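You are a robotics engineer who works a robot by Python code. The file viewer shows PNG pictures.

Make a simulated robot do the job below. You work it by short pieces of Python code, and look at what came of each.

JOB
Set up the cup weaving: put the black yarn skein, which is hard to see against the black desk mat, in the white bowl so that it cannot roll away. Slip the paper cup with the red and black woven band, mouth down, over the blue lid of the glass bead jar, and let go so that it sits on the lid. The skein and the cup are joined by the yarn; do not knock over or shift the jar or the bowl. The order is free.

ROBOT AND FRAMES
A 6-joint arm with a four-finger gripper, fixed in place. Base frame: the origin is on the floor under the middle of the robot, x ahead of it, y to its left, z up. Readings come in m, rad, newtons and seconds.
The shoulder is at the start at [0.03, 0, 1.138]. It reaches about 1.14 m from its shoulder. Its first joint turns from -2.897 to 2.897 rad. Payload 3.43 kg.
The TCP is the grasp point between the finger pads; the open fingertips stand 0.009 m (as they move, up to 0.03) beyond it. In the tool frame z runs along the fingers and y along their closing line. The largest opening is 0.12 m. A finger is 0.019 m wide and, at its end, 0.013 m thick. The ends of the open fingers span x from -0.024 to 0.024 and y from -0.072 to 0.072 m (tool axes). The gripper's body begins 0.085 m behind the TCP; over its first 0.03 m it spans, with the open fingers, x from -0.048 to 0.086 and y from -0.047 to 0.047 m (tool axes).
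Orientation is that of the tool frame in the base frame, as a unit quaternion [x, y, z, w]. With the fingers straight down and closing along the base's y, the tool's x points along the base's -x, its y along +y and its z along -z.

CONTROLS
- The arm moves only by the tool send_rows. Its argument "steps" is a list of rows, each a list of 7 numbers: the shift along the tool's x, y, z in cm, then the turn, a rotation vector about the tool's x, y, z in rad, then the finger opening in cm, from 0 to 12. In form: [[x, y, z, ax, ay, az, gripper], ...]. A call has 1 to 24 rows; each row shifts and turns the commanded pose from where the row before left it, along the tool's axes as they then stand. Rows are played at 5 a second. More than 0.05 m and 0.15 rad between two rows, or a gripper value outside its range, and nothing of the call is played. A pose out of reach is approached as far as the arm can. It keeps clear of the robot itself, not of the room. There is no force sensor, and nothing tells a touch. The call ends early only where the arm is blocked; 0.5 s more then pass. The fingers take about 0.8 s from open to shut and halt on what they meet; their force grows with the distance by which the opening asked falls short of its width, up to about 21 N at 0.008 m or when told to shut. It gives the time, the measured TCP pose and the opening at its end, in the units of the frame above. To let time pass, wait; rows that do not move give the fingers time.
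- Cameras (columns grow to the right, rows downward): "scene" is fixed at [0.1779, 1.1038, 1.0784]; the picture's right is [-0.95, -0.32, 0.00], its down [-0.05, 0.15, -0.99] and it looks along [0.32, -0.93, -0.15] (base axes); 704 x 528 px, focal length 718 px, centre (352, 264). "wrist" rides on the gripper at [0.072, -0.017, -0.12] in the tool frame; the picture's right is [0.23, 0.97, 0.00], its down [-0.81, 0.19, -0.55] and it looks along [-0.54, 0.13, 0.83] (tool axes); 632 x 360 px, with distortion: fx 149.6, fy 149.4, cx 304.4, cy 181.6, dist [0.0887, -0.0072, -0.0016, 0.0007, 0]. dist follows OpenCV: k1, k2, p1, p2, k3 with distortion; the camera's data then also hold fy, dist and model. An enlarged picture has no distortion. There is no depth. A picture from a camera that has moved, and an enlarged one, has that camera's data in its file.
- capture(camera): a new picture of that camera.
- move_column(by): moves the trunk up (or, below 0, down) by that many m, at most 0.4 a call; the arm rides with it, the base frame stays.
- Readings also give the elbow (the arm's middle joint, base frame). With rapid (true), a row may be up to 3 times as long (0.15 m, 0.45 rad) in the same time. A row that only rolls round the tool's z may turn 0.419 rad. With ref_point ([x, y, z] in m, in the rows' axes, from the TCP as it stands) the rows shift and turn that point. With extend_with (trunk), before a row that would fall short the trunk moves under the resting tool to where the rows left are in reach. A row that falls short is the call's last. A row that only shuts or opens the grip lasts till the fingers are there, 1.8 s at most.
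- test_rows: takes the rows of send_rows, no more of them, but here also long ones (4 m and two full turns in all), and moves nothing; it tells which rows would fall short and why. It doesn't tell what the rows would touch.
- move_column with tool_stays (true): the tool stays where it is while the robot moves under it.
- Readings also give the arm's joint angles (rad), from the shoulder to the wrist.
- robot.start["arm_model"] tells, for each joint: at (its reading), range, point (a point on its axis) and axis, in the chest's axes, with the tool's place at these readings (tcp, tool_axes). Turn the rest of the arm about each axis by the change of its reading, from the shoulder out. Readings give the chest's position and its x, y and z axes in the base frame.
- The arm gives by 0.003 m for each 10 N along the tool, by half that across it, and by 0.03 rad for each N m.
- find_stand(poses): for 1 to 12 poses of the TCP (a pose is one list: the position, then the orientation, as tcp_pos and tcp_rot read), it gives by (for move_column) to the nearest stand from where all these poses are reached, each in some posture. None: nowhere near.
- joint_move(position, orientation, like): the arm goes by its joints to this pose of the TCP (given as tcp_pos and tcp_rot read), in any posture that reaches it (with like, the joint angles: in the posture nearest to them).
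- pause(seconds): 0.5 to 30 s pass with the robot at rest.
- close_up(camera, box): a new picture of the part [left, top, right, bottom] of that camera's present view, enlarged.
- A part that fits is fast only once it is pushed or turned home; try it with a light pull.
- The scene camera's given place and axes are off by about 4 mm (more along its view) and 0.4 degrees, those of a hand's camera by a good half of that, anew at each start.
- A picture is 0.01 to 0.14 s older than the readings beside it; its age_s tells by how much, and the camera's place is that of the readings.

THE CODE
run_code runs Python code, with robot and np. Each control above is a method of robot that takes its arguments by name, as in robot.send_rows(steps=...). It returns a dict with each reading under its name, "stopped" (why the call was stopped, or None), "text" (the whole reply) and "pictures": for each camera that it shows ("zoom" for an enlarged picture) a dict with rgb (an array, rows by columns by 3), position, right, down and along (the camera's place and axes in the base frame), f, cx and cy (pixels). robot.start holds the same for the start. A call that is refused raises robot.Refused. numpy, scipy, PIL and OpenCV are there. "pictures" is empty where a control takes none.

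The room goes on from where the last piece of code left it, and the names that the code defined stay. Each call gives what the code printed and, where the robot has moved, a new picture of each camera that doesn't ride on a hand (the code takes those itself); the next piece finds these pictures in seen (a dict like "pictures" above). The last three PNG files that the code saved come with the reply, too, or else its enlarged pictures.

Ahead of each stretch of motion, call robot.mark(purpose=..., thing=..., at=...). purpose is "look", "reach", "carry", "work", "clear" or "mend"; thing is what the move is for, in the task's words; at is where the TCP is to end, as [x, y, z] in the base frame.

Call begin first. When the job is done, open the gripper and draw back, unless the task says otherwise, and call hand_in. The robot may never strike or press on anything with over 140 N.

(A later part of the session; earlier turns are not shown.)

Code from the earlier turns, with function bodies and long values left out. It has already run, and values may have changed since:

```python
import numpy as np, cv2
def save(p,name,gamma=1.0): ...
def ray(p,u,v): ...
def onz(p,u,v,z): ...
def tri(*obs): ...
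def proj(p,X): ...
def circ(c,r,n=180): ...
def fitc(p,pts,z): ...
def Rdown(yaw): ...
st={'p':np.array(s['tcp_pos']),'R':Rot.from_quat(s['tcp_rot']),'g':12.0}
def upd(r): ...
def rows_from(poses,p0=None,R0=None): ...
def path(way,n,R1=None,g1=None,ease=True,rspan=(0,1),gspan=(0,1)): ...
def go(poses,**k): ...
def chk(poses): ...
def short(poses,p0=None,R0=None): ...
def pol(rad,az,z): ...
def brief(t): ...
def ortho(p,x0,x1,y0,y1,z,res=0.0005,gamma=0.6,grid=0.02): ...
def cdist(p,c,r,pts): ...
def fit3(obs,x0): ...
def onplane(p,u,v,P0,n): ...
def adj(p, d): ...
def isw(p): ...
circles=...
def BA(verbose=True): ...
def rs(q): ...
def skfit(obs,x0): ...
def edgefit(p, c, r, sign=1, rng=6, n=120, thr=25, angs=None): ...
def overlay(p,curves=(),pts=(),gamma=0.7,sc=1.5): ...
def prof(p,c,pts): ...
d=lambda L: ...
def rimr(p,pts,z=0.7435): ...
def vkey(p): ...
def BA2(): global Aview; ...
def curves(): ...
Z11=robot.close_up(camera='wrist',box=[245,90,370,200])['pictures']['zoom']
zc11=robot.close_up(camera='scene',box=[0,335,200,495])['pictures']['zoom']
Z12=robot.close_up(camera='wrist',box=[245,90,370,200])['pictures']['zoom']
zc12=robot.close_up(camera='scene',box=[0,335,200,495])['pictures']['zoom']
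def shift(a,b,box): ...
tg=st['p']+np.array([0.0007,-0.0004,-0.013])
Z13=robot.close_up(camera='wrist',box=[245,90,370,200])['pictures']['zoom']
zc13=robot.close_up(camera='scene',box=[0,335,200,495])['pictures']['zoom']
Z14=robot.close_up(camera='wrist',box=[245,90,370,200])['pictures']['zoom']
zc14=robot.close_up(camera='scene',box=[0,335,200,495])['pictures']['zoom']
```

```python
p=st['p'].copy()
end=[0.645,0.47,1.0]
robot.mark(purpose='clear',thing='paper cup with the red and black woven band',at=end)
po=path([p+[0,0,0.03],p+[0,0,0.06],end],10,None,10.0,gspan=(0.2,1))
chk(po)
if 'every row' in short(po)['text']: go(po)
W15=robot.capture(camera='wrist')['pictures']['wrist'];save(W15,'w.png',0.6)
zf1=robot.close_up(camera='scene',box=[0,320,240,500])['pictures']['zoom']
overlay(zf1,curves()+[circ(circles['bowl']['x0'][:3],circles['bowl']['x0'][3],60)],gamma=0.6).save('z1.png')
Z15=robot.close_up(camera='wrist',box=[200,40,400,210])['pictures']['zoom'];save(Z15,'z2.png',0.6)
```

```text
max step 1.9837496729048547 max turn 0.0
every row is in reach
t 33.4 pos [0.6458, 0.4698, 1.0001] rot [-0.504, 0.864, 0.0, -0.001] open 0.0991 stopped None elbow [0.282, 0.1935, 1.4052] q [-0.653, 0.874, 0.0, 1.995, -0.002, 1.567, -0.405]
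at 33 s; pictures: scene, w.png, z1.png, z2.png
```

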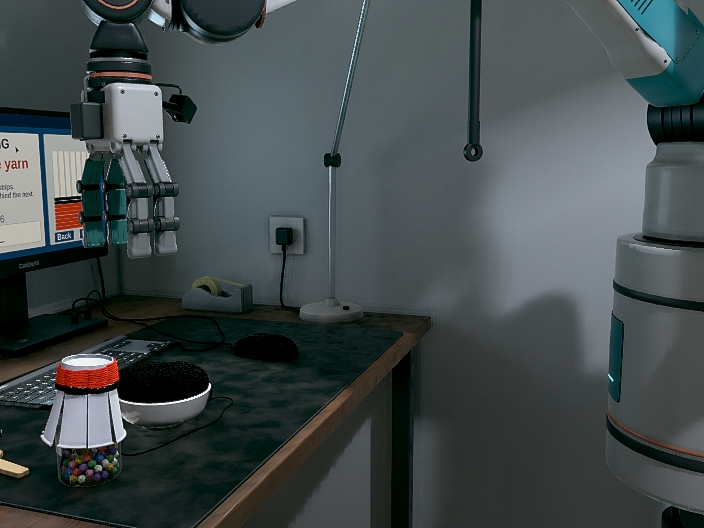

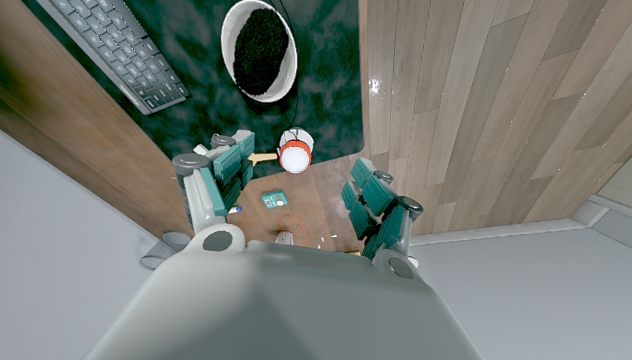

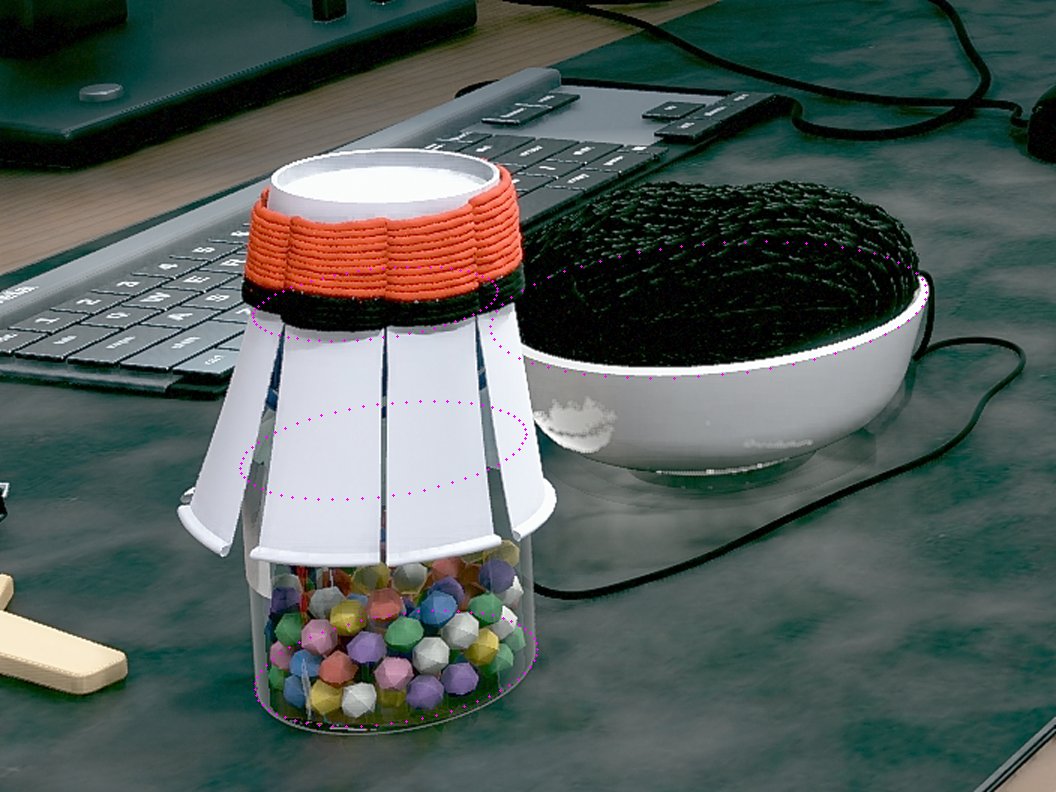

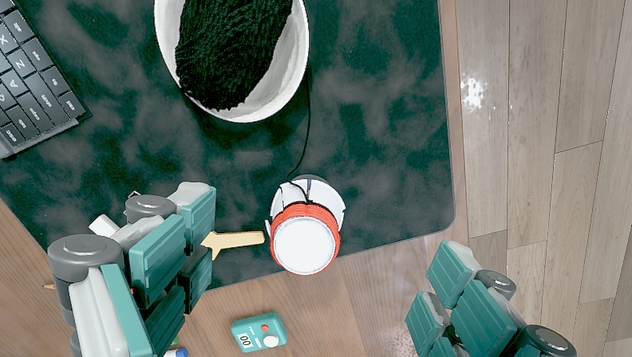

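Request:
hand_in()

```text
Handed in.
```

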